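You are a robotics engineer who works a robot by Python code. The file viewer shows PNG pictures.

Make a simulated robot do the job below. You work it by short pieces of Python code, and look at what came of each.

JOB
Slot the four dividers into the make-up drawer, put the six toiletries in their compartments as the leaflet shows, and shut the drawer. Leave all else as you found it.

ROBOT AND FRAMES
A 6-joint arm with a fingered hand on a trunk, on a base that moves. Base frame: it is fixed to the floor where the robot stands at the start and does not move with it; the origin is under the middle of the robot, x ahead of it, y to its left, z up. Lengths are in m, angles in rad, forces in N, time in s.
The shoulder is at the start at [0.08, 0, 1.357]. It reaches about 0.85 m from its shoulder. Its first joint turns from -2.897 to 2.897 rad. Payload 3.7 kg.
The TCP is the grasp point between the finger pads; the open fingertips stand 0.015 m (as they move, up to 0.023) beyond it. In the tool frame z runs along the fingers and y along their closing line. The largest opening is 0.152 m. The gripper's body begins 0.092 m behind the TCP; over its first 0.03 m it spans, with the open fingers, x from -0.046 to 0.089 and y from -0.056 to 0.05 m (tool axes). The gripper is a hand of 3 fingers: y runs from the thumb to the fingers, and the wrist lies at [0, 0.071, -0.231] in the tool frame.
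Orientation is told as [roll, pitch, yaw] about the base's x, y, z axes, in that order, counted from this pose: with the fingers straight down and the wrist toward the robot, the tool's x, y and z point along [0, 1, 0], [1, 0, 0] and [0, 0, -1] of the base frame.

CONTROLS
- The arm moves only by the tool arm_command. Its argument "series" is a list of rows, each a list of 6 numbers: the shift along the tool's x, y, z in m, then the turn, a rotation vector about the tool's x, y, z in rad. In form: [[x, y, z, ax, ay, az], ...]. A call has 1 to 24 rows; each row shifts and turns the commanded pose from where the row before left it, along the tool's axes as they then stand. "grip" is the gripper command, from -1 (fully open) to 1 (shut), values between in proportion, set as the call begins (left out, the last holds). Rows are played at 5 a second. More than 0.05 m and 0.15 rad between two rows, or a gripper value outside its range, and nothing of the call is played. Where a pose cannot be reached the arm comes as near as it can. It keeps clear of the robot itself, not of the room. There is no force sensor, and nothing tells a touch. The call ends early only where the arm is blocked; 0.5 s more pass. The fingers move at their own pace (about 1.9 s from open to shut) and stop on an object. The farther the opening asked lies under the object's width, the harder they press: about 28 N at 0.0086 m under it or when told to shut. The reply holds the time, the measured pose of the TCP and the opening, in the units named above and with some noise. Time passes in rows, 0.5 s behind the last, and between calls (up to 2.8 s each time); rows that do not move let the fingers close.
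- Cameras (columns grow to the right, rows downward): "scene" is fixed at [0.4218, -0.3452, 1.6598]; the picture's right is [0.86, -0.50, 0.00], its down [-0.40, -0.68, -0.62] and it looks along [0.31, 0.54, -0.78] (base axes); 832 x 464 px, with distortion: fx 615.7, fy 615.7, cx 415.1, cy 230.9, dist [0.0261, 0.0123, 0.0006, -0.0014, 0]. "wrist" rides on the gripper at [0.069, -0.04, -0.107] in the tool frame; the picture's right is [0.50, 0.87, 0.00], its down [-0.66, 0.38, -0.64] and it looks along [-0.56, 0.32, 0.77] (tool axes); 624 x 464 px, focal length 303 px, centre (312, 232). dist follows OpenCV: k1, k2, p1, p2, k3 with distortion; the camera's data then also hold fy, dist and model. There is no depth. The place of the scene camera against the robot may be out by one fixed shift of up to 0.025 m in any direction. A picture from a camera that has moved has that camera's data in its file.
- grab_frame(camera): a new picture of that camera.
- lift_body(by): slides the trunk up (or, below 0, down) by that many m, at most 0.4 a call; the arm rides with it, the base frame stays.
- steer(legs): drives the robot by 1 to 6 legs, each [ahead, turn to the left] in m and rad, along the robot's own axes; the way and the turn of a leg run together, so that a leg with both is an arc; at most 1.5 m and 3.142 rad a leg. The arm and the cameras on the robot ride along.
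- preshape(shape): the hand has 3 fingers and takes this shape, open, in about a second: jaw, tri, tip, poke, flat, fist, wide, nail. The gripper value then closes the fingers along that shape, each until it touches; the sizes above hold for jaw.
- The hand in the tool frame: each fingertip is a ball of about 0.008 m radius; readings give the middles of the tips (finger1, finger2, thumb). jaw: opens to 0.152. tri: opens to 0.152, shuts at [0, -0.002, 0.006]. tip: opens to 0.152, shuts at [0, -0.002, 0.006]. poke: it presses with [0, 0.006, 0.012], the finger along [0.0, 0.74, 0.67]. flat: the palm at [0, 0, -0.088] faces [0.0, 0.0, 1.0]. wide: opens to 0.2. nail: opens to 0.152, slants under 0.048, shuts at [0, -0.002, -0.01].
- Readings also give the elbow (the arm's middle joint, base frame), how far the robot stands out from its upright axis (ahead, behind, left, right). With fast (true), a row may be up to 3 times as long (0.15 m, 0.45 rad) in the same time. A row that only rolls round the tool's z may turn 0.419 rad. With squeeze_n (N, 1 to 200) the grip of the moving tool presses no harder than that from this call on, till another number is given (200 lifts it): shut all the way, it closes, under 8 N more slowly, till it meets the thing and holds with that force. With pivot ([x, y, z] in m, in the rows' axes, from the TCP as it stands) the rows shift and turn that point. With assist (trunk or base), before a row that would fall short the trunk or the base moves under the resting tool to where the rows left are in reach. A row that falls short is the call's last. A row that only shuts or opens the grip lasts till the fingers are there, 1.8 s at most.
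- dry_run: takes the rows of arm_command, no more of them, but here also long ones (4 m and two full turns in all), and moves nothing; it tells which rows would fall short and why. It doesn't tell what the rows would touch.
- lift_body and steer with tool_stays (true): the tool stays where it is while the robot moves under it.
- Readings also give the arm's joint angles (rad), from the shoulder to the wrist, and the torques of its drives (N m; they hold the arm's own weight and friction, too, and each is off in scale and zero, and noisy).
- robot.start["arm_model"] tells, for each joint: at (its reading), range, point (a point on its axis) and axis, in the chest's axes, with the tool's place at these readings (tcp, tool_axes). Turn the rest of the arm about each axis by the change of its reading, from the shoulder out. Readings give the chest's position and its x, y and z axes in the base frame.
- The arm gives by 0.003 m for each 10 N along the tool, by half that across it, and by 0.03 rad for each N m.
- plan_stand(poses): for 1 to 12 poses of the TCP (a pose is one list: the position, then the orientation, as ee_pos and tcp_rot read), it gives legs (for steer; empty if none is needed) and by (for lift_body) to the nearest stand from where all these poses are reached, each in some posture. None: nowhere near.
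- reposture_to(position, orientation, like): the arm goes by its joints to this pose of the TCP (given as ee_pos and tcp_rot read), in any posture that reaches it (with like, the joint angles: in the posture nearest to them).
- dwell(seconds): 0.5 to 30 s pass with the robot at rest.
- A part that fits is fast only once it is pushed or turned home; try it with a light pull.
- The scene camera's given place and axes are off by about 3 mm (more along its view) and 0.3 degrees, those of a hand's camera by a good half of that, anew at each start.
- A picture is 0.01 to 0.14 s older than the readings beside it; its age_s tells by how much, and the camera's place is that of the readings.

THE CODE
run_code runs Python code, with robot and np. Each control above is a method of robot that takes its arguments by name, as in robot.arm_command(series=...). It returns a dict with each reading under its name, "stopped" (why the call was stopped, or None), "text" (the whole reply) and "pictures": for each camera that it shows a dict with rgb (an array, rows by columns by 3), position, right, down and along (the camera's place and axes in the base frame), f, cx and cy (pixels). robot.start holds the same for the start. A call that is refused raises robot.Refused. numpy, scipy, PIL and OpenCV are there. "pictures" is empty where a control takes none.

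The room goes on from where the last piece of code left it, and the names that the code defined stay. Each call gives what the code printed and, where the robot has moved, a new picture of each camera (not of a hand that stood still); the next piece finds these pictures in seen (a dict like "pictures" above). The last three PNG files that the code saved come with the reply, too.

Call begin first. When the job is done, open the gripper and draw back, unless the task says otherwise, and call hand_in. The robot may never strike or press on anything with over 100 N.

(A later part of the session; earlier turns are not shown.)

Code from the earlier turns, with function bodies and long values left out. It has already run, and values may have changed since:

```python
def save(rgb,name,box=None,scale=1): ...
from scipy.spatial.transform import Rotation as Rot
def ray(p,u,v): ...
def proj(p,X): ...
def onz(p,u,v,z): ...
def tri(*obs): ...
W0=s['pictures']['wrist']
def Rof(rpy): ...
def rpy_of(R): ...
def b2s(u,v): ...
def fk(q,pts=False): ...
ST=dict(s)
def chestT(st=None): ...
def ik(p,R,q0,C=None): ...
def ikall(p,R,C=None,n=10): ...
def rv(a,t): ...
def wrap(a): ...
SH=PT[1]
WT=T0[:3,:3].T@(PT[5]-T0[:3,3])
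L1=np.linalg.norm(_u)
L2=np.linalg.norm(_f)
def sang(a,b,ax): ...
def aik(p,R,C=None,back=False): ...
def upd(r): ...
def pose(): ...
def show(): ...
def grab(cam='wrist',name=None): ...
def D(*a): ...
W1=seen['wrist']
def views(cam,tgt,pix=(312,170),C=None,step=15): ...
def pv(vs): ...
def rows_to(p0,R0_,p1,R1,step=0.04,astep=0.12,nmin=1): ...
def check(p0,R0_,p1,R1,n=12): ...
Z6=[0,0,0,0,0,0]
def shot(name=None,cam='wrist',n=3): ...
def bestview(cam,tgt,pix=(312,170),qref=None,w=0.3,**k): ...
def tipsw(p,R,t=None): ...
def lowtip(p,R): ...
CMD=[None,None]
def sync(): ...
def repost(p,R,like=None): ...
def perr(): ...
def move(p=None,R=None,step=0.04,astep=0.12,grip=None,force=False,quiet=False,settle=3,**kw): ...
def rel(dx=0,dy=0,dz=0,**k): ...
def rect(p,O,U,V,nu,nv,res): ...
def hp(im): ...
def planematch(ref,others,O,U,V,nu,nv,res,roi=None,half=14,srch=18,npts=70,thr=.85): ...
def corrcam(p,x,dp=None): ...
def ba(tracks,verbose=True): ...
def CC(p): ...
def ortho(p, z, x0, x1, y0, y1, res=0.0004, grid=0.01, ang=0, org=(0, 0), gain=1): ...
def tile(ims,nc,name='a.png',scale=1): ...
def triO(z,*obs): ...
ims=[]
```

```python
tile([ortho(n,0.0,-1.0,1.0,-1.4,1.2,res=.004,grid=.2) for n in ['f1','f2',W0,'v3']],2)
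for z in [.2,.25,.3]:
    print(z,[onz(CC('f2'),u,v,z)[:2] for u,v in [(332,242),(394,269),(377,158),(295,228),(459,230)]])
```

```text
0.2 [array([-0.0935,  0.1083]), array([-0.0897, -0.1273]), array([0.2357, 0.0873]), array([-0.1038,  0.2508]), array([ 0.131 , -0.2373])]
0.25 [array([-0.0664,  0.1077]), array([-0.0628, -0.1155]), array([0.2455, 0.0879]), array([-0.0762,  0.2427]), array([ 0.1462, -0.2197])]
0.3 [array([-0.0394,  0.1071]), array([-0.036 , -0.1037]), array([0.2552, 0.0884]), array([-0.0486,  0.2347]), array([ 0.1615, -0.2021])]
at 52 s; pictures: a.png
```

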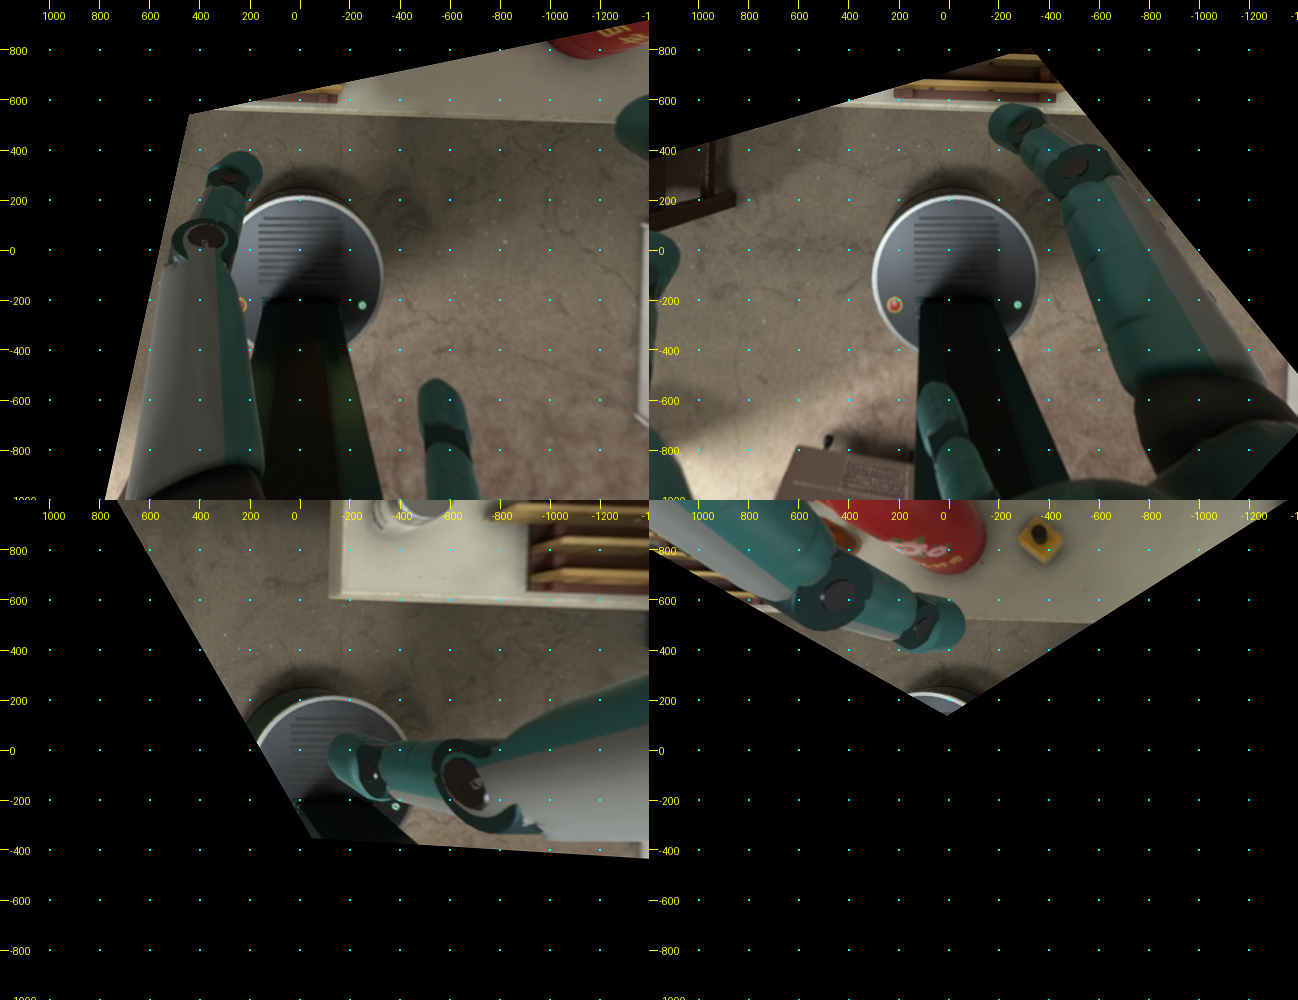

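```python
def Cb(bx,by,th,h):
    C=np.eye(4);C[:3,:3]=rv(np.array([0,0,1.]),th);C[:3,3]=[bx,by,h];return C
def marg(p,R,C):
    o=aik(p,R,C)
    if not o: return -9
    w=C[:3,:3].T@(np.array(p)+R@WT-C[:3,3])-SH
    return min(o[0][0],(L1+L2-np.linalg.norm(w))*10)
A0=-1.9
tasks={'p4_0':[((.562,.055,z),D(0,0,A0)) for z in (.875,.90)],
 'p3':[((.535,.03,z),D(0,0,180+A0)) for z in (.875,.97)],
 'put':[((x,.02,z),D(0,0,180+A0)) for z in (.89,.98) for x in (.68,.74)],
 'ps':[((.485,.04,z),D(0,0,180+A0)) for z in (.875,.97)],
 'puts':[((.72,y,z),D(0,0,-90+A0)) for z in (.89,.98) for y in (.04,-.025)]}
for sy in [-.25,-.2,-.15,-.1,.15,.2,.25,.3]:
    for sx in [.2,.24,.28,.32]:
        print(sx,sy,{k:max([(round(min(marg(p,R,Cb(sx-.08,sy,0,h)) for p,R in v),2),h) for h in (1.475,1.42,1.36,1.3)]) for k,v in tasks.items()}.__repr__().replace('np.float64',''))
```

```text
0.2 -0.25 {'p4_0': ((-0.19), 1.36), 'p3': ((0.61), 1.475), 'put': ((0.34), 1.3), 'ps': ((0.53), 1.475), 'puts': ((0.17), 1.3)}
0.24 -0.25 {'p4_0': ((-0.07), 1.42), 'p3': ((0.55), 1.475), 'put': ((0.4), 1.36), 'ps': ((0.46), 1.475), 'puts': ((0.29), 1.36)}
0.28 -0.25 {'p4_0': ((0.08), 1.475), 'p3': ((0.48), 1.475), 'put': ((0.45), 1.42), 'ps': ((0.39), 1.475), 'puts': ((0.33), 1.42)}
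0.32 -0.25 {'p4_0': ((0.02), 1.475), 'p3': ((0.41), 1.475), 'put': ((0.46), 1.42), 'ps': ((0.32), 1.475), 'puts': ((0.32), 1.42)}
0.2 -0.2 {'p4_0': ((-0.1), 1.42), 'p3': ((0.58), 1.475), 'put': ((0.31), 1.36), 'ps': ((0.54), 1.475), 'puts': ((0.17), 1.3)}
0.24 -0.2 {'p4_0': ((0.03), 1.475), 'p3': ((0.56), 1.475), 'put': ((0.37), 1.42), 'ps': ((0.48), 1.475), 'puts': ((0.21), 1.36)}
0.28 -0.2 {'p4_0': ((-0.05), 1.475), 'p3': ((0.5), 1.475), 'put': ((0.37), 1.42), 'ps': ((0.41), 1.475), 'puts': ((0.29), 1.42)}
0.32 -0.2 {'p4_0': ((-0.08), 1.475), 'p3': ((0.44), 1.475), 'put': ((0.46), 1.475), 'ps': ((0.34), 1.475), 'puts': ((0.39), 1.475)}
0.2 -0.15 {'p4_0': ((0.03), 1.475), 'p3': ((0.46), 1.475), 'put': ((0.24), 1.42), 'ps': ((0.56), 1.475), 'puts': ((0.22), 1.36)}
0.24 -0.15 {'p4_0': ((-0.09), 1.475), 'p3': ((0.52), 1.475), 'put': ((0.26), 1.42), 'ps': ((0.51), 1.475), 'puts': ((0.28), 1.42)}
0.28 -0.15 {'p4_0': ((-0.15), 1.475), 'p3': ((0.51), 1.475), 'put': ((0.32), 1.475), 'ps': ((0.44), 1.475), 'puts': ((0.31), 1.475)}
0.32 -0.15 {'p4_0': ((-0.17), 1.475), 'p3': ((0.43), 1.475), 'put': ((0.34), 1.475), 'ps': ((0.39), 1.475), 'puts': ((0.3), 1.475)}
0.2 -0.1 {'p4_0': ((-0.08), 1.475), 'p3': ((0.33), 1.475), 'put': ((0.15), 1.42), 'ps': ((0.44), 1.475), 'puts': ((0.16), 1.36)}
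0.24 -0.1 {'p4_0': ((-0.17), 1.475), 'p3': ((0.39), 1.475), 'put': ((0.2), 1.475), 'ps': ((0.41), 1.475), 'puts': ((0.2), 1.42)}
0.28 -0.1 {'p4_0': ((-0.22), 1.475), 'p3': ((0.42), 1.475), 'put': ((0.2), 1.475), 'ps': ((0.34), 1.475), 'puts': ((0.27), 1.475)}
0.32 -0.1 {'p4_0': ((-0.25), 1.475), 'p3': ((0.34), 1.475), 'put': ((0.22), 1.475), 'ps': ((0.28), 1.475), 'puts': ((0.22), 1.475)}
0.2 0.15 {'p4_0': ((-0.17), 1.475), 'p3': ((0.23), 1.475), 'put': ((0.1), 1.42), 'ps': ((0.27), 1.475), 'puts': ((-0.09), 1.3)}
0.24 0.15 {'p4_0': ((-0.25), 1.475), 'p3': ((0.29), 1.475), 'put': ((0.14), 1.475), 'ps': ((0.35), 1.475), 'puts': ((-0.1), 1.36)}
0.28 0.15 {'p4_0': ((-0.31), 1.475), 'p3': ((0.37), 1.475), 'put': ((0.15), 1.475), 'ps': ((0.29), 1.475), 'puts': ((-0.07), 1.42)}
0.32 0.15 {'p4_0': ((-0.33), 1.475), 'p3': ((0.32), 1.475), 'put': ((0.17), 1.475), 'ps': ((0.23), 1.475), 'puts': ((-0.03), 1.475)}
0.2 0.2 {'p4_0': ((-0.11), 1.475), 'p3': ((0.37), 1.475), 'put': ((0.2), 1.42), 'ps': ((0.42), 1.475), 'puts': (-9, 1.475)}
0.24 0.2 {'p4_0': ((-0.2), 1.475), 'p3': ((0.43), 1.475), 'put': ((0.23), 1.475), 'ps': ((0.44), 1.475), 'puts': ((-0.22), 1.3)}
0.28 0.2 {'p4_0': ((-0.25), 1.475), 'p3': ((0.48), 1.475), 'put': ((0.27), 1.475), 'ps': ((0.37), 1.475), 'puts': ((-0.07), 1.42)}
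0.32 0.2 {'p4_0': ((-0.28), 1.475), 'p3': ((0.4), 1.475), 'put': ((0.29), 1.475), 'ps': ((0.31), 1.475), 'puts': ((-0.17), 1.42)}
0.2 0.25 {'p4_0': ((-0.01), 1.475), 'p3': ((0.49), 1.475), 'put': ((0.26), 1.36), 'ps': ((0.54), 1.475), 'puts': (-9, 1.475)}
0.24 0.25 {'p4_0': ((-0.12), 1.475), 'p3': ((0.55), 1.475), 'put': ((0.31), 1.42), 'ps': ((0.54), 1.475), 'puts': (-9, 1.475)}
0.28 0.25 {'p4_0': ((-0.18), 1.475), 'p3': ((0.54), 1.475), 'put': ((0.34), 1.475), 'ps': ((0.47), 1.475), 'puts': ((-0.21), 1.36)}
0.32 0.25 {'p4_0': ((-0.21), 1.475), 'p3': ((0.49), 1.475), 'put': ((0.41), 1.475), 'ps': ((0.41), 1.475), 'puts': ((-0.17), 1.42)}
0.2 0.3 {'p4_0': ((-0.14), 1.42), 'p3': ((0.59), 1.475), 'put': ((0.3), 1.3), 'ps': ((0.57), 1.475), 'puts': (-9, 1.475)}
0.24 0.3 {'p4_0': ((-0.01), 1.475), 'p3': ((0.58), 1.475), 'put': ((0.36), 1.36), 'ps': ((0.5), 1.475), 'puts': (-9, 1.475)}
0.28 0.3 {'p4_0': ((-0.09), 1.475), 'p3': ((0.52), 1.475), 'put': ((0.43), 1.42), 'ps': ((0.44), 1.475), 'puts': (-9, 1.475)}
0.32 0.3 {'p4_0': ((-0.13), 1.475), 'p3': ((0.45), 1.475), 'put': ((0.44), 1.42), 'ps': ((0.37), 1.475), 'puts': ((-0.4), 1.3)}
at 52 s; pictures: none, as the robot has not moved
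```

```python
EZ=np.array([0,0,1.]);EY_=np.array([0,1.,0])
def G(yaw,t=0): return D(0,0,yaw)@rv(EY_,np.radians(t))
print(G(0,20)[:,2])
for bx,by,th in [(.22,-.29,35),(.24,-.31,40),(.24,-.28,35),(.25,-.34,40)]:
    for t in [0,10,20]:
        out=[]
        for h in (1.475,1.45,1.42,1.38):
            C=Cb(bx,by,np.radians(th),h)
            out.append((h,[round(float(marg((.562,.055,z),G(A0,t),C)),2) for z in (.875,.9,.92)],round(float(min(marg((x,.02,z),G(180+A0,t),C) for z in (.89,.96) for x in (.68,.74))),2)))
        print(bx,by,th,t,out)
```

```text
[ 0.      0.342  -0.9397]
0.22 -0.29 35 0 [(1.475, [0.17, 0.05, -0.03], 0.21), (1.45, [0.05, -0.05, -0.12], 0.35), (1.42, [-0.07, -0.15, -0.22], 0.49), (1.38, [-0.2, -0.28, -0.33], 0.44)]
0.22 -0.29 35 10 [(1.475, [0.15, 0.05, -0.02], -9.0), (1.45, [0.05, -0.03, -0.1], 0.13), (1.42, [-0.05, -0.13, -0.19], 0.29), (1.38, [-0.17, -0.24, -0.29], 0.41)]
0.22 -0.29 35 20 [(1.475, [0.17, 0.08, 0.02], -9.0), (1.45, [0.08, 0.0, -0.05], -9.0), (1.42, [-0.01, -0.08, -0.14], 0.01), (1.38, [-0.12, -0.19, -0.24], 0.21)]
0.24 -0.31 40 0 [(1.475, [0.18, 0.07, -0.01], 0.24), (1.45, [0.07, -0.03, -0.1], 0.39), (1.42, [-0.05, -0.13, -0.2], 0.53), (1.38, [-0.18, -0.25, -0.31], 0.43)]
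0.24 -0.31 40 10 [(1.475, [0.17, 0.07, 0.01], 0.01), (1.45, [0.07, -0.01, -0.07], 0.15), (1.42, [-0.03, -0.1, -0.16], 0.32), (1.38, [-0.15, -0.21, -0.27], 0.39)]
0.24 -0.31 40 20 [(1.475, [0.19, 0.11, 0.05], -9.0), (1.45, [0.11, 0.03, -0.03], -9.0), (1.42, [0.02, -0.06, -0.11], 0.03), (1.38, [-0.1, -0.16, -0.21], 0.23)]
0.24 -0.28 35 0 [(1.475, [0.1, -0.0, -0.07], 0.38), (1.45, [-0.0, -0.09, -0.16], 0.52), (1.42, [-0.11, -0.19, -0.25], 0.48), (1.38, [-0.24, -0.31, -0.36], 0.42)]
0.24 -0.28 35 10 [(1.475, [0.11, 0.02, -0.05], 0.16), (1.45, [0.02, -0.06, -0.13], 0.31), (1.42, [-0.08, -0.15, -0.21], 0.48), (1.38, [-0.2, -0.27, -0.32], 0.37)]
0.24 -0.28 35 20 [(1.475, [0.14, 0.06, -0.0], -9.0), (1.45, [0.06, -0.02, -0.08], 0.03), (1.42, [-0.03, -0.1, -0.16], 0.2), (1.38, [-0.14, -0.21, -0.26], 0.34)]
0.25 -0.34 40 0 [(1.475, [0.1, 0.14, 0.06], 0.15), (1.45, [0.14, 0.04, -0.03], 0.3), (1.42, [0.02, -0.07, -0.13], 0.46), (1.38, [-0.12, -0.19, -0.25], 0.43)]
0.25 -0.34 40 10 [(1.475, [0.24, 0.14, 0.07], -9.0), (1.45, [0.14, 0.05, -0.01], 0.04), (1.42, [0.04, -0.04, -0.1], 0.2), (1.38, [-0.09, -0.15, -0.2], 0.39)]
0.25 -0.34 40 20 [(1.475, [0.26, 0.17, 0.11], -9.0), (1.45, [0.17, 0.09, 0.03], -9.0), (1.42, [0.08, 0.01, -0.05], -9.0), (1.38, [-0.03, -0.1, -0.14], 0.1)]
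at 52 s; pictures: none, as the robot has not moved
```

```python
def basepose():
    C=chestT();return C[0,3],C[1,3],np.arctan2(C[1,0],C[0,0])
def steer(legs,**k):
    r=upd(robot.steer(legs=[[float(a),float(b)] for a,b in legs],**k))
    if r.get('stopped'): print(r['text'])
    upd(robot.dwell(seconds=0.6));sync();show();print('base',np.round(basepose()[:2],4),np.degrees(basepose()[2]));return r
move(CMD[0]+[0.02,-0.05,0.03])
steer([[0,np.pi/2],[-0.55,0],[0,np.radians(-50)]])
```

```text
err mm [0.5 1.1 0.4] deg [-0.06 -0.03 -0.  ] t 53.2 ee [0.3852, 0.0649, 1.0623] rpy deg [   5.5    20.63 -101.3 ] w 0.1516 q [0.286, -0.003, 0.0, 2.206, 1.152, -1.866, 2.035] chest [-0.0009, 0.001, 1.4667] base [0.0024, 0.0029, 0.005]
t 63.1 ee [0.2421, -0.2835, 1.0611] rpy deg [  5.56  20.51 -66.41] w 0.1516 q [0.288, -0.005, 0.0, 2.208, 1.152, -1.868, 2.033] chest [-0.0354, -0.5573, 1.4661] base [-0.0332, -0.5557, 0.61]
base [-0.0354 -0.5573] 34.96620431334835
at 63 s; pictures: scene, wrist
```

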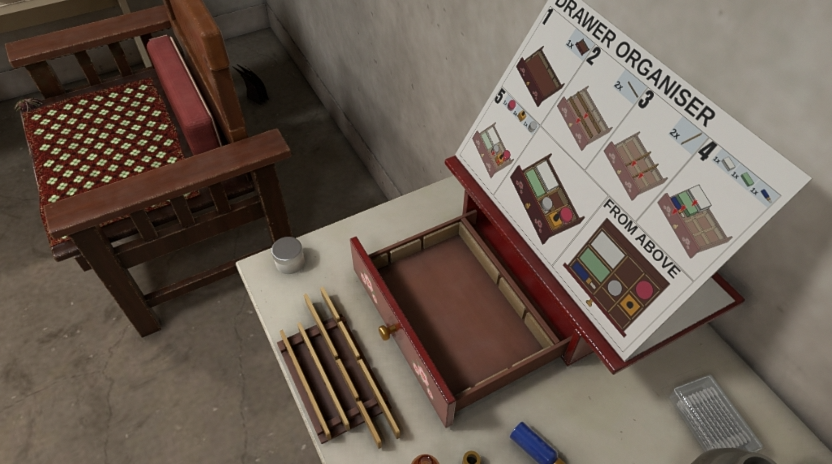

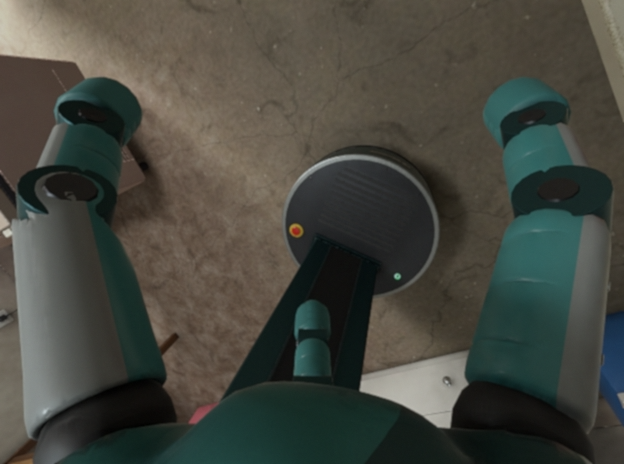

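```python
m,p,R,q=bestview((0.17,-0.35,1.12),(0.9,-0.4,0.7),(312,170),w=1);print(m,p,q,tipsw(p,R),check(*CMD,p,R))
if tipsw(p,R)[:,0].max()<0.38:
    move(p,R)
    upd(robot.lift_body(by=-0.35));upd(robot.dwell(seconds=0.6));sync();show()
    w=shot('u1');save(np.clip(w['rgb']*1.6,0,255),'a.png',None,2)
    upd(robot.lift_body(by=0.35));upd(robot.dwell(seconds=0.6));sync();show()
```

```text
0.32766587811185355 [ 0.2779 -0.3742  1.0494] [ 0.674  -0.6743  0.      2.238   1.0472 -1.2281  0.0189] [[ 0.3062 -0.3688  1.1287]
 [ 0.2985 -0.4402  1.0022]
 [ 0.2442 -0.3059  1.0128]] (np.float64(0.10334763867021435), np.float64(0.27317257403287654))
err mm [-19.1  45.8   6.1] deg [ 1.98 39.8  -4.04] t 64.9 ee [0.2588, -0.3284, 1.0555] rpy deg [ 39.48  -1.03 -56.15] w 0.1516 q [0.311, -0.377, 0.0, 2.464, 0.843, -1.62, 1.269] chest [-0.0349, -0.5571, 1.4661] base [-0.0332, -0.5557, 0.61]
t 66.6 ee [0.2589, -0.3285, 1.0084] rpy deg [ 39.42  -0.92 -56.15] w 0.1516 q [0.311, -0.377, 0.0, 2.463, 0.843, -1.62, 1.269] chest [-0.0366, -0.5567, 1.4215] base [-0.0332, -0.5557, 0.61]
t 68.5 ee [0.2591, -0.3296, 1.0687] rpy deg [ 39.48  -0.97 -56.09] w 0.1516 q [0.316, -0.377, 0.0, 2.461, 0.846, -1.623, 1.265] chest [-0.0368, -0.558, 1.4795] base [-0.0332, -0.5557, 0.61]
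at 69 s; pictures: scene, wrist, a.png
```

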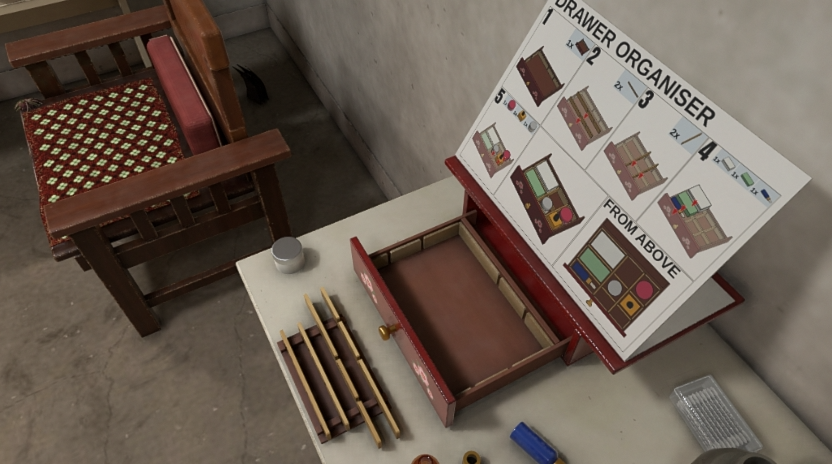

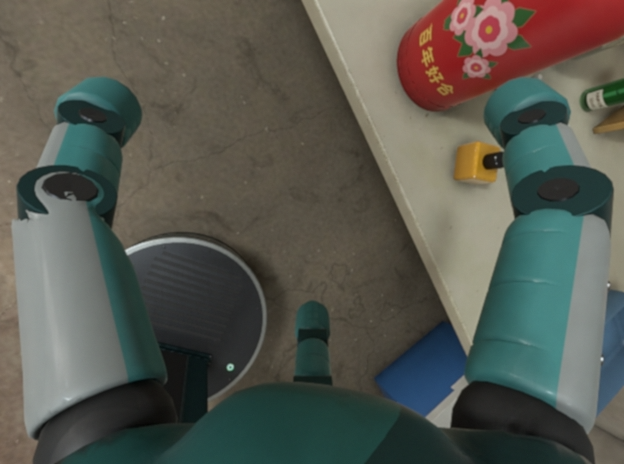

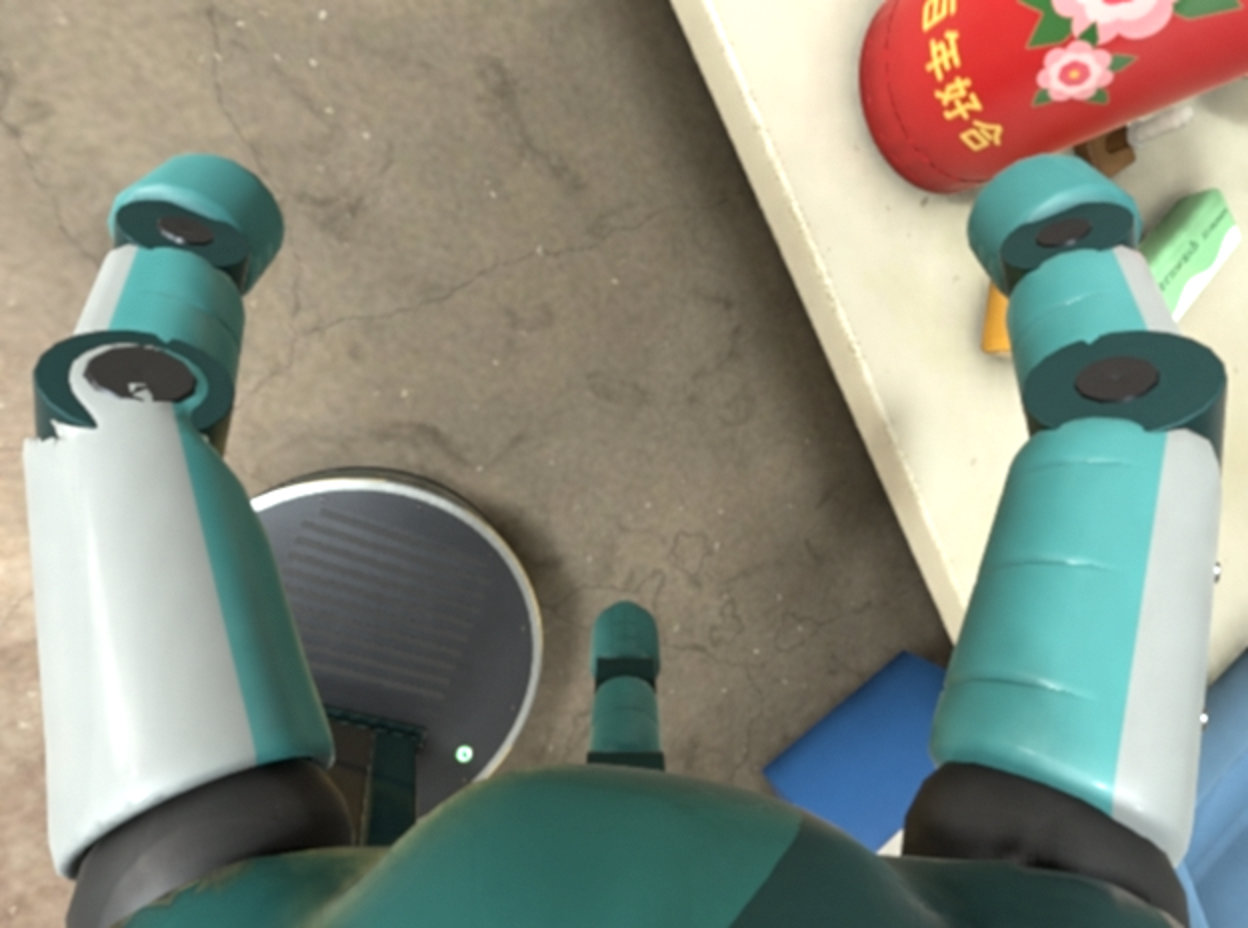

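```python
def move(p=None,R=None,step=0.04,astep=0.12,grip=None,force=False,quiet=False,settle=3,tol=0.012,**kw):
    p0,R0_=CMD;p=p0 if p is None else np.array(p,float);R=R0_ if R is None else R
    m,j=check(p0,R0_,p,R)
    if (m<0.0 or j>1.5) and not force: raise Exception('path margin %.2f jump %.2f'%(m,j))
    rows=rows_to(p0,R0_,p,R,step,astep)+[Z6]*settle
    if grip is not None: kw['grip']=grip
    for i in range(0,len(rows),24):
        r=upd(robot.arm_command(series=rows[i:i+24],**kw))
        if r.get('stopped') or 'short' in r['text']:
            print(r['text']);sync();raise Exception('stopped')
    CMD[:]=p.copy(),R.copy()
    if settle and np.linalg.norm(pose()[0]-p)>tol:
        print(r['text']);perr();raise Exception('off')
    if not quiet: perr()
    return r
def dry(p,R):
    print(robot.dry_run(series=rows_to(*CMD,np.array(p,float),R,step=.1,astep=.3))['text'])
dry((0.17,-0.17,1.12),D(25,0,-70))
```

```text
every row is in reach
fingertips at the last pose, as now bent (base frame): [[0.248, -0.185, 1.146], [0.124, -0.23, 1.084], [0.143, -0.09, 1.115]]
at 69 s; pictures: scene, wrist
```

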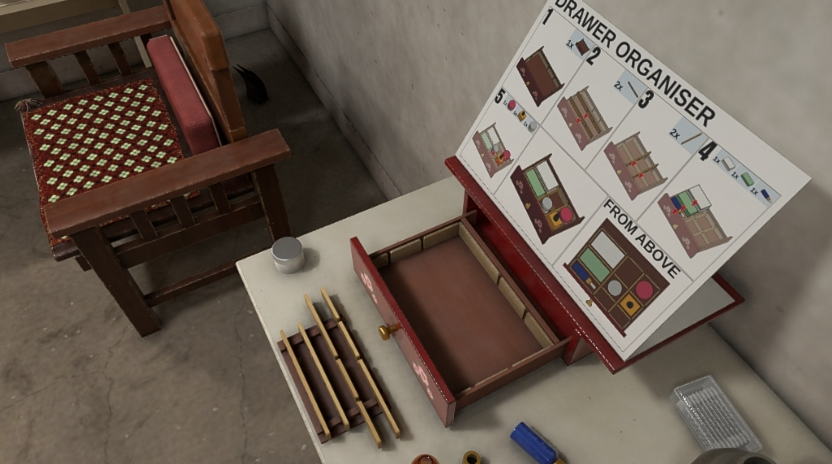

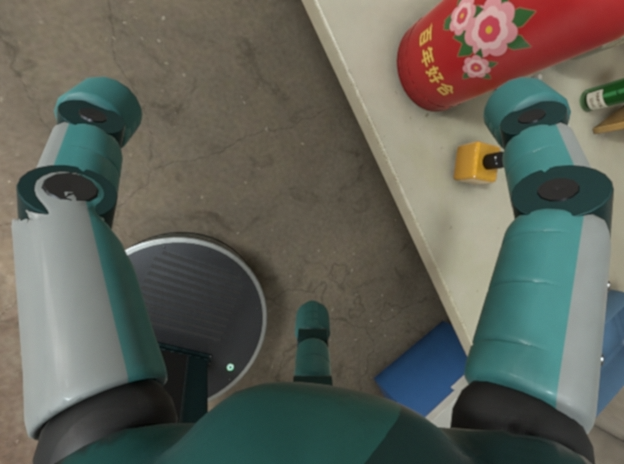

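```python
move((0.19,-0.17,1.12),D(35,0,-70))
def goto_xy(x,y,frac=1.0,**k):
    bx,by,th=basepose();a=wrap(np.arctan2(y-by,x-bx)-th);d=np.hypot(x-bx,y-by)
    if abs(a)>np.pi/2: a=wrap(a+np.pi);d=-d
    legs=([[0,a]] if abs(a)>0.02 else [])+[[d*frac,0]]
    return steer(legs,**k)
goto_xy(.25,-.34,0.6)
goto_xy(.25,-.34)
```

```text
err mm [-0.9 -1.2 -1.7] deg [-0.04  0.1  -0.13] t 70.3 ee [0.1891, -0.1712, 1.1183] rpy deg [ 34.89   0.   -70.13] w 0.1516 q [-0.705, -0.003, 0.0, 2.4, 0.003, -1.506, 2.311] chest [-0.0373, -0.5576, 1.4803] base [-0.0332, -0.5557, 0.61]
t 73.1 ee [0.3428, -0.0403, 1.1194] rpy deg [ 35.12   0.   -68.35] w 0.1516 q [-0.709, -0.003, 0.0, 2.402, 0.0, -1.506, 2.311] chest [0.1279, -0.4328, 1.4799] base [0.1325, -0.4321, 0.642]
base [ 0.1279 -0.4328] 36.632699217757185
t 75.3 ee [0.4641, 0.0507, 1.1196] rpy deg [ 35.12   0.   -68.35] w 0.1516 q [-0.709, -0.003, 0.0, 2.402, 0.0, -1.506, 2.311] chest [0.2496, -0.3437, 1.4798] base [0.247, -0.3428, 0.642]
base [ 0.2496 -0.3437] 36.59143678060126
at 75 s; pictures: scene, wrist
```

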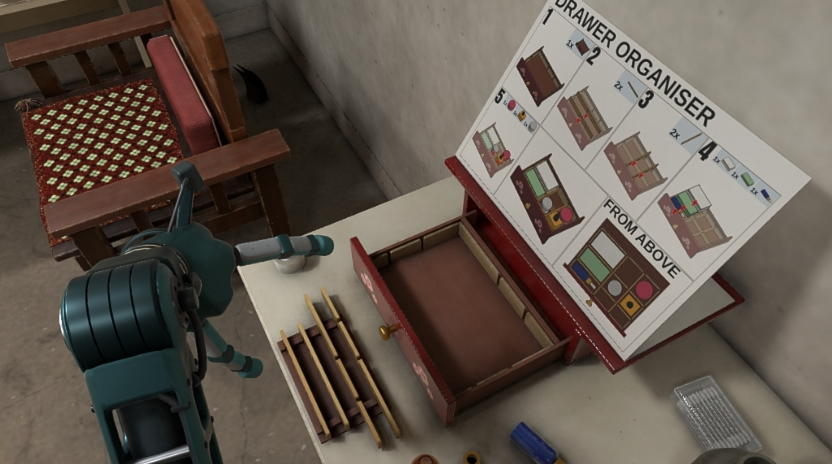

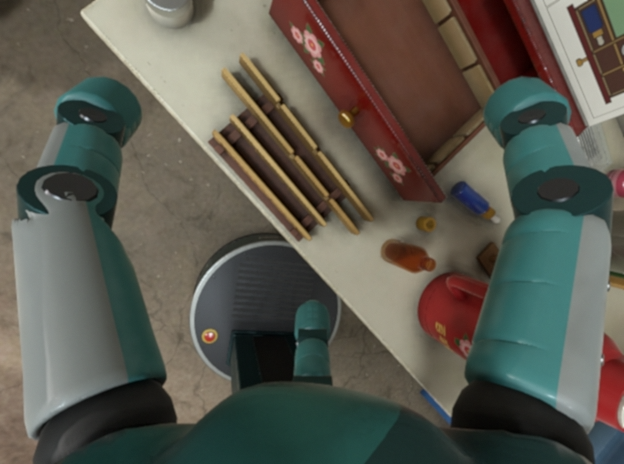

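```python
shot('g0')
plan=[('g1',(0.66,0.03,1.13),(0.72,0.035,0.88),(312,170)),
      ('g2',(0.70,-0.06,1.10),(0.72,0.10,0.88),(312,190)),
      ('g3',(0.69,0.09,1.12),(0.72,-0.05,0.88),(312,170)),]
for n,c,t,px in plan:
    vs=views(c,t,px);print(n)
    for m,p,R,q in vs: print('  ',round(m,2),p,np.round(np.degrees(rpy_of(R))),tipsw(p,R).max(0)[0].round(3),lowtip(p,R).round(3),np.round(q,2))
tile([ortho(n,0.8785,0.46,0.59,-0.11,0.19) for n in ['g0','e3','r2','s0']],2)
```

```text
g1
   0.03 [0.695  0.0151 1.0045] [ 29.   1. -13.] 0.751 0.963 [ 0.23  0.53  0.    1.18  0.85 -1.98  0.69]
   0.2 [0.6904 0.0144 1.0034] [ 33.   2. -27.] 0.758 0.958 [ 0.24  0.38  0.    1.39  0.93 -1.81  0.89]
   0.42 [0.6859 0.015  1.0023] [ 35.   5. -42.] 0.761 0.952 [ 0.22  0.25  0.    1.56  0.95 -1.59  1.07]
   0.68 [0.6816 0.0168 1.0013] [ 37.   7. -56.] 0.759 0.948 [ 0.16  0.13  0.    1.68  0.91 -1.32  1.24]
   0.82 [0.678  0.0197 1.0005] [ 39.  11. -70.] 0.751 0.944 [ 0.06  0.04  0.    1.75  0.79 -1.02  1.47]
   0.8 [0.6751 0.0234 0.9999] [ 39.  14. -85.] 0.74 0.941 [-0.07 -0.    0.    1.77  0.53 -0.74  1.82]
   0.56 [0.6733 0.0278 0.9996] [  39.   18. -100.] 0.724 0.939 [-0.22  0.01  0.    1.74 -0.   -0.56  2.44]
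   0.34 [0.6727 0.0325 0.9995] [  37.   21. -115.] 0.709 0.939 [-0.35  0.06  0.    1.65  2.52  0.61  0.01]
   0.33 [0.6733 0.0372 0.9997] [  35.   24. -130.] 0.727 0.94 [-0.44  0.16  0.    1.52 -0.98 -0.81 -2.67]
   0.63 [0.675  0.0415 1.0002] [  32.   26. -146.] 0.741 0.943 [-0.49  0.29  0.    1.35 -1.16 -1.03 -2.38]
   0.77 [0.6778 0.0453 1.001 ] [  28.   27. -162.] 0.752 0.947 [-0.5   0.44  0.    1.13 -1.24 -1.24 -2.14]
   0.59 [0.6814 0.0482 1.0019] [  24.   27. -179.] 0.759 0.951 [-0.49  0.62  0.    0.83 -1.25 -1.41 -1.9 ]
g2
   0.41 [0.7059 0.0096 0.989 ] [ 60.  38. -38.] 0.787 0.911 [ 0.45  0.35  0.    0.81  1.67 -1.6   0.41]
   0.67 [0.7037 0.0107 0.9896] [ 53.  45. -55.] 0.783 0.917 [ 0.4   0.18  0.    1.08  1.79 -1.34  0.61]
   0.99 [0.7019 0.0122 0.9906] [ 42.  50. -75.] 0.774 0.925 [ 0.31  0.05  0.    1.28  1.87 -1.01  0.77]
   0.93 [0.7006 0.0141 0.9918] [ 28.  52. -98.] 0.76 0.935 [ 0.18 -0.03  0.    1.44  1.93 -0.64  0.9 ]
   0.97 [0.7    0.0161 0.9932] [  14.   50. -121.] 0.743 0.946 [ 0.03 -0.06  0.    1.56  1.89 -0.25  1.08]
   0.55 [0.7    0.0181 0.9947] [   3.   45. -141.] 0.75 0.958 [-0.1  -0.03  0.    1.63 -0.73 -0.15 -2.45]
   0.8 [0.7006 0.0201 0.9962] [  -4.   38. -158.] 0.765 0.962 [-0.19  0.03  0.    1.65 -0.87 -0.51 -2.2 ]
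   0.89 [0.7019 0.0218 0.9975] [  -8.   29. -172.] 0.777 0.963 [-0.24  0.13  0.    1.63 -0.85 -0.82 -2.11]
   0.91 [0.7037 0.0232 0.9987] [ -9.  21. 175.] 0.784 0.968 [-0.25  0.25  0.    1.56 -0.82 -1.1  -2.03]
   0.68 [0.7059 0.0241 0.9996] [ -9.  12. 163.] 0.786 0.975 [-0.23  0.38  0.    1.45 -0.77 -1.32 -1.94]
   0.5 [0.7083 0.0246 1.0001] [ -6.   3. 151.] 0.783 0.984 [-0.19  0.51  0.    1.3  -0.71 -1.5  -1.83]
   0.37 [0.7108 0.0245 1.0003] [ -2.  -4. 139.] 0.774 0.988 [-0.14  0.64  0.    1.1  -0.62 -1.63 -1.71]
   0.3 [0.7133 0.0238 1.    ] [  4. -11. 126.] 0.761 0.978 [-0.08  0.78  0.    0.83 -0.5  -1.7  -1.56]
g3
   0.08 [0.7017 0.0093 1.0173] [  4.  -9. -35.] 0.778 0.999 [ 0.05  0.62  0.    1.21  0.56 -1.93  1.34]
   0.23 [0.6971 0.0101 1.0163] [ 11. -13. -49.] 0.778 0.991 [ 0.    0.49  0.    1.43  0.49 -1.78  1.55]
   0.41 [0.6931 0.0119 1.0147] [ 18. -16. -64.] 0.773 0.986 [-0.07  0.39  0.    1.57  0.35 -1.6   1.74]
   0.6 [0.6897 0.0146 1.0127] [ 26. -17. -79.] 0.763 0.983 [-0.16  0.32  0.    1.62  0.15 -1.41  1.97]
   0.74 [0.6874 0.018  1.0104] [ 34. -16. -94.] 0.749 0.978 [-0.26  0.3   0.    1.59 -0.11 -1.24  2.26]
   0.4 [0.6861 0.0218 1.008 ] [  41.  -13. -109.] 0.732 0.966 [-0.36  0.32  0.    1.48 -0.42 -1.13  2.61]
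   0.13 [0.6873 0.0299 1.0035] [  52.   -2. -136.] 0.751 0.944 [-0.48  0.52  0.    0.98 -1.03 -1.15 -2.87]
at 75 s; pictures: a.png
```

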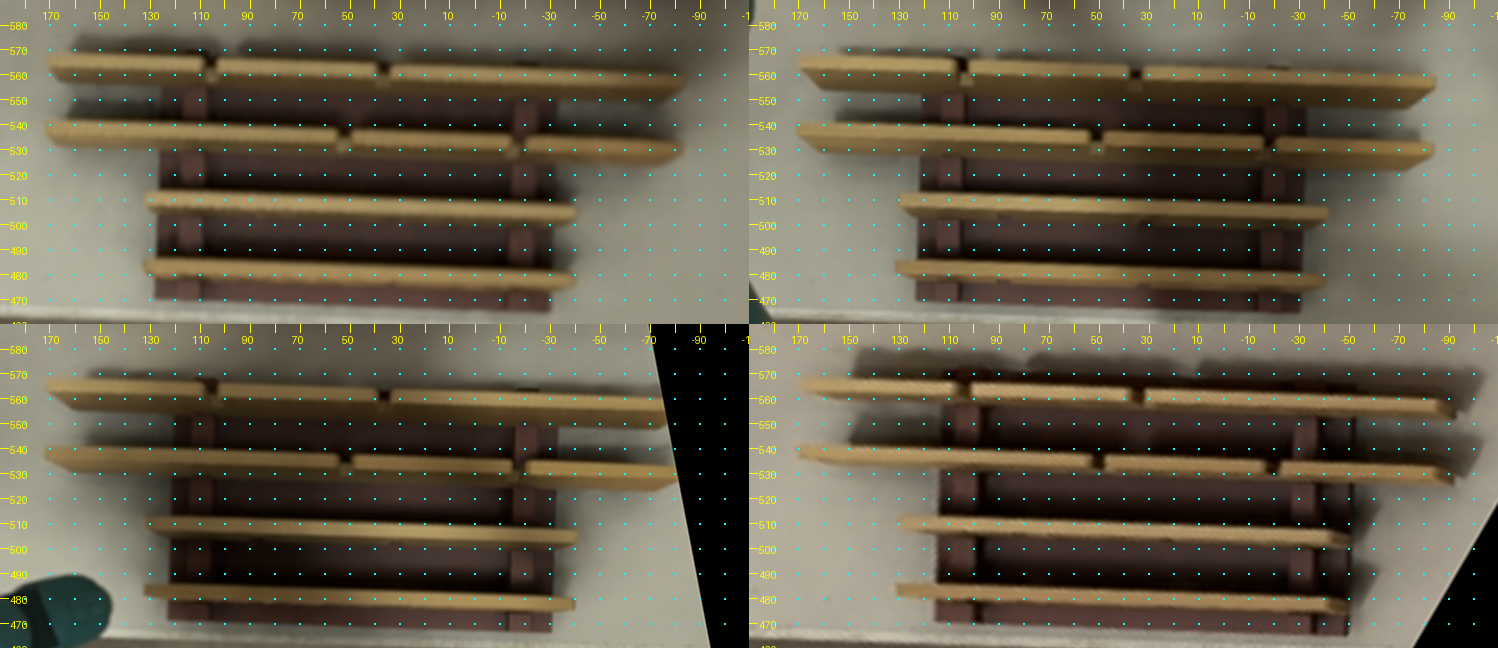

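```python
def sd_cyl(P,c,r,z1,z0=0.8):
    a=np.hypot(P[:,0]-c[0],P[:,1]-c[1])-r;b=np.maximum(P[:,2]-z1,z0-P[:,2])
    return np.hypot(np.maximum(a,0),np.maximum(b,0))+np.minimum(np.maximum(a,b),0)
def sd_box(P,c,h,R=np.eye(3)):
    q=np.abs((P-np.array(c))@R)-np.array(h);return np.linalg.norm(np.maximum(q,0),axis=1)+np.minimum(q.max(1),0)
RD=rv(EZ,np.radians(A0))
OB={'flask':lambda P:np.minimum(sd_cyl(P,(.572,-.308),.066,1.06),sd_cyl(P,(.572,-.308),.04,1.115)),
 'handle':lambda P:sd_box(P,(.575,-.225,.97),(.015,.03,.07)),
 'steel':lambda P:np.minimum(sd_cyl(P,(.84,-.377),.045,1.01),sd_cyl(P,(.84,-.377),.022,1.05)),
 'brown':lambda P:sd_cyl(P,(.56,-.137),.022,.95),
 'leaflet':lambda P:sd_box(P,(.903,.03,1.075),(.004,.215,.145),RD@rv(EY_,np.radians(30))),
 'case':lambda P:np.minimum(sd_box(P,(.93,.03,.895),(.11,.15,.055),RD),sd_box(P,(.935,.03,.947),(.118,.215,.006),RD)),
 'front':lambda P:sd_box(P,(.628,.04,.90),(.006,.145,.04),RD),
 'table':lambda P:sd_box(P,(.76,-.5,.82),(.31,.815,.02),RD),
 'wall':lambda P:1.04-(P@RD[:,0]),
}
def seg(a,b,r,n=6,r2=None): return [(a+(b-a)*t,r+((r2 or r)-r)*t) for t in np.linspace(0,1,n)]
def body(p,R,C=None,q=None,tips=None):
    C=chestT() if C is None else C;p=np.array(p,float)
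    if q is None:
        o=aik(p,R,C)
        if not o: return None
        q=o[0][1]
    T,P=fk(q,True);P=P@C[:3,:3].T+C[:3,3];w=p+R@WT
    B={'upper':seg(P[1],P[3],.065),'fore':seg(P[3],w,.06,r2=.05),'wrist':seg(w,p+R@[0,0.0,-.135],.05,4),'palm':[(p+R@[0,0,-.115],.056)],'cam':[(p+R@[.072,-.042,-.115],.028)]}
    tips=np.array(ST['fingertips']) if tips is None else np.array(tips)
    f=[]
    for t,b in zip(tips,[(.033,.02,-.095),(-.033,.02,-.095),(0,-.038,-.095)]):
        b=np.array(b);u=b*[1,1,0];u/=np.linalg.norm(u);mid=(t+b)/2+u*.012
        f+=seg(p+R@t,p+R@mid,.009,5,.013)+seg(p+R@mid,p+R@b,.013,4,.015)
    B['fing']=f
    return B
def clear(p,R,C=None,q=None,tips=None,skip=(),n=4):
    B=body(p,R,C,q,tips)
    if B is None: return [(-9,'unreach','')]
    out=[]
    for k,v in B.items():
        P=np.array([a for a,b in v]);r=np.array([b for a,b in v])
        for o,f in OB.items():
            if o in skip or (k,o) in skip: continue
            out.append((round(float((f(P)-r).min()),3),k,o))
    return sorted(out)[:n]
def pathclear(p,R,n=10,start=None,**k):
    p0,R0_=start or CMD;dv=Rot.from_matrix(R0_.T@R).as_rotvec();res={}
    for t in np.linspace(0,1,n):
        for d,a,b in clear(p0+(np.array(p)-p0)*t,R0_@Rot.from_rotvec(dv*t).as_matrix(),**k): res[(a,b)]=min(d,res.get((a,b),9))
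    return sorted([(d,)+k for k,d in res.items()])[:4]
def smove(p=None,R=None,mind=0.012,skip=(),**k):
    p=CMD[0] if p is None else p;R=CMD[1] if R is None else R
    c=pathclear(p,R,skip=skip)
    if c[0][0]<mind: raise Exception('clearance %s'%c)
    if not k.get('quiet'): print('clear',c[:2])
    return move(p,R,**k)
def pick_view(c,t,px,yaw):
    vs=views(c,t,px,step=5);return min(vs,key=lambda v:abs(wrap(rpy_of(v[2])[2]-np.radians(yaw))))
m,p,R,q=pick_view((0.66,0.03,1.15),(0.72,0.035,0.88),(312,170),-100)
smove(p+[0,0,0.05],R,quiet=True);smove(p,R,settle=6);a=shot('g1')['rgb']
m,p,R,q=pick_view((0.69,0.09,1.12),(0.72,-0.05,0.88),(312,170),-79)
smove(p,R,settle=6);b=shot('g3')['rgb']
tile([a,b],2,scale=1.3)
```

```text
clear [(0.012, 'fing', 'front'), (0.109, 'fore', 'flask')]
err mm [ 2.  -2.3 -1.1] deg [ 0.01 -0.05 -0.16] t 79.0 ee [0.6731, 0.0254, 1.0183] rpy deg [  37.76   17.36 -100.32] w 0.1516 q [-0.216, 0.007, 0.0, 1.819, 0.003, -0.653, 2.45] chest [0.2511, -0.3427, 1.4792] base [0.247, -0.3428, 0.642]
clear [(0.012, 'fing', 'front'), (0.095, 'fing', 'leaflet')]
err mm [ 2.  -0.6 -0.1] deg [-0.01 -0.21 -0.1 ] t 81.7 ee [0.6917, 0.014, 1.0126] rpy deg [ 26.07 -17.13 -79.3 ] w 0.1516 q [-0.157, 0.321, 0.0, 1.63, 0.148, -1.41, 1.97] chest [0.2511, -0.3428, 1.4792] base [0.247, -0.3428, 0.642]
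at 82 s; pictures: scene, wrist, a.png
```

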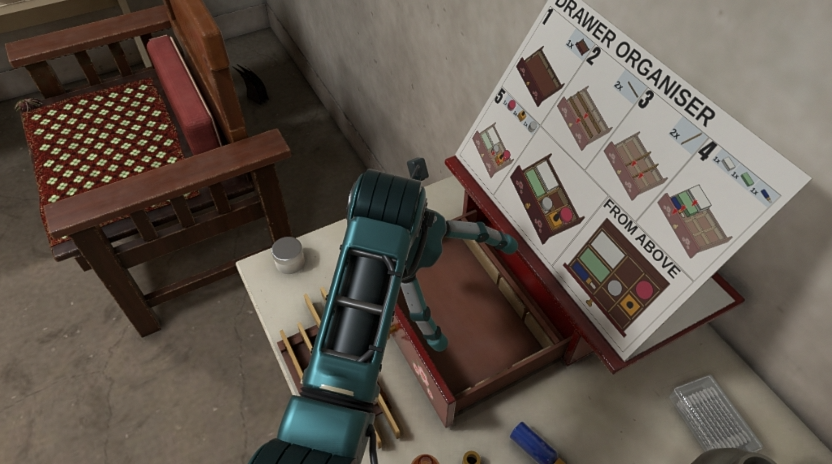

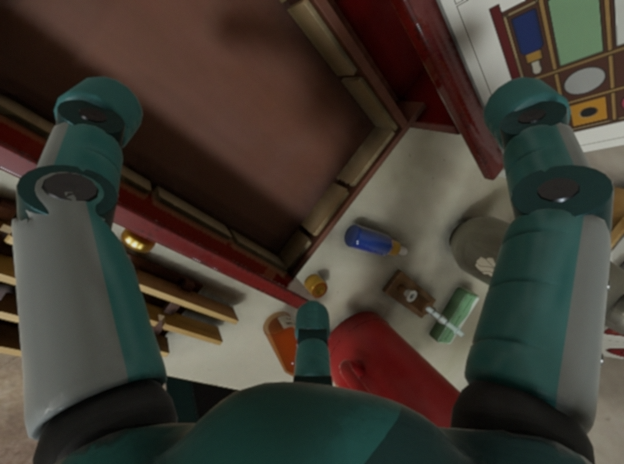

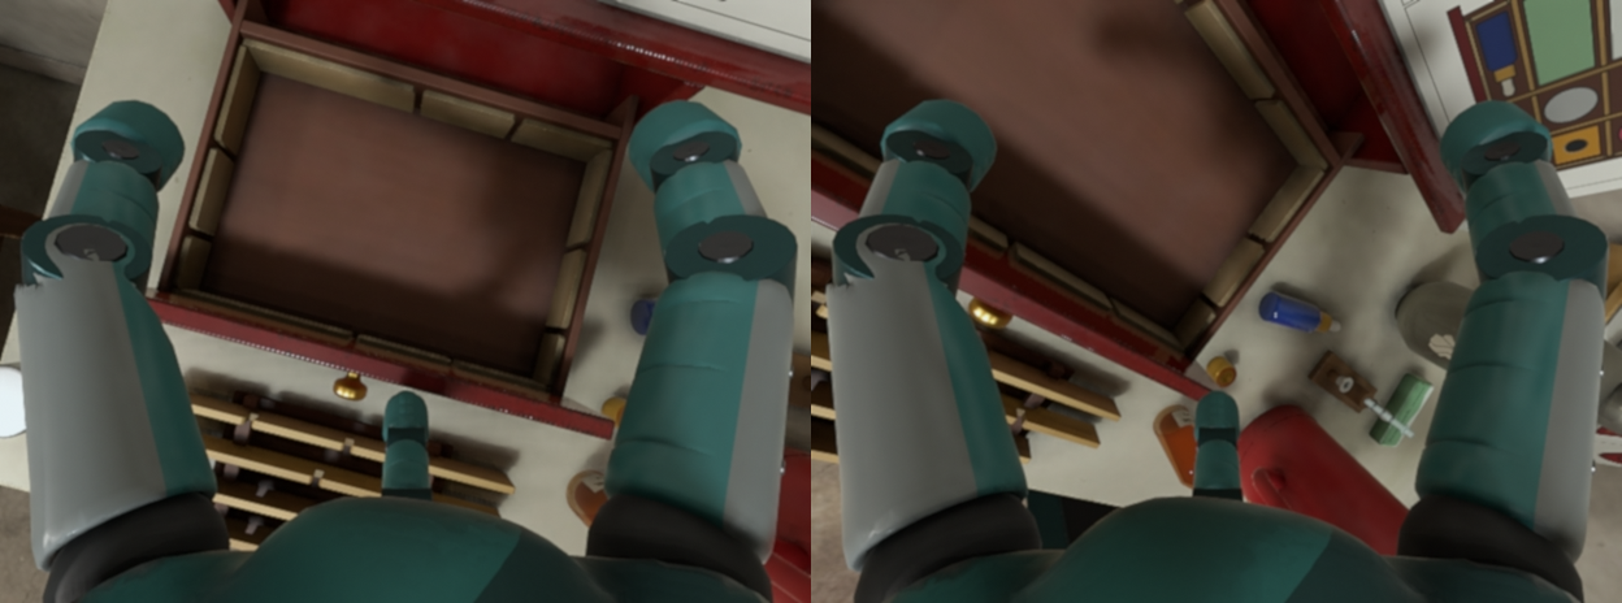

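```python
DO=np.array([0.724,0.039]);DA=np.radians(-1.9)
def od(n,z,x0,x1,y0,y1,res=.0002,grid=.005,gain=1.5): return ortho(n,z,x0,x1,y0,y1,res,grid,DA,DO,gain)
def d2w(x,y,z): return np.r_[DO+rv(EZ,DA)[:2,:2]@[x,y],z]
def w2d(P): P=np.array(P);return np.r_[rv(EZ,DA)[:2,:2].T@(P[:2]-DO),P[2]]
save(od('g1',.893,-.105,.105,-.145,.145,gain=1.8),'a.png')
L=[od(n,.893,-.07,.035,.105,.145,gain=1.8) for n in ['g1','d1','e1','d2','d3','s0','l2']]
Rr=[od(n,.893,-.07,.035,-.145,-.105,gain=1.8) for n in ['g1','d1','e1','d2','d3','s0','g3']]
tile([x[:,:199] for x in L+Rr],7,'b.png')
```

```text
at 82 s; pictures: a.png, b.png
```

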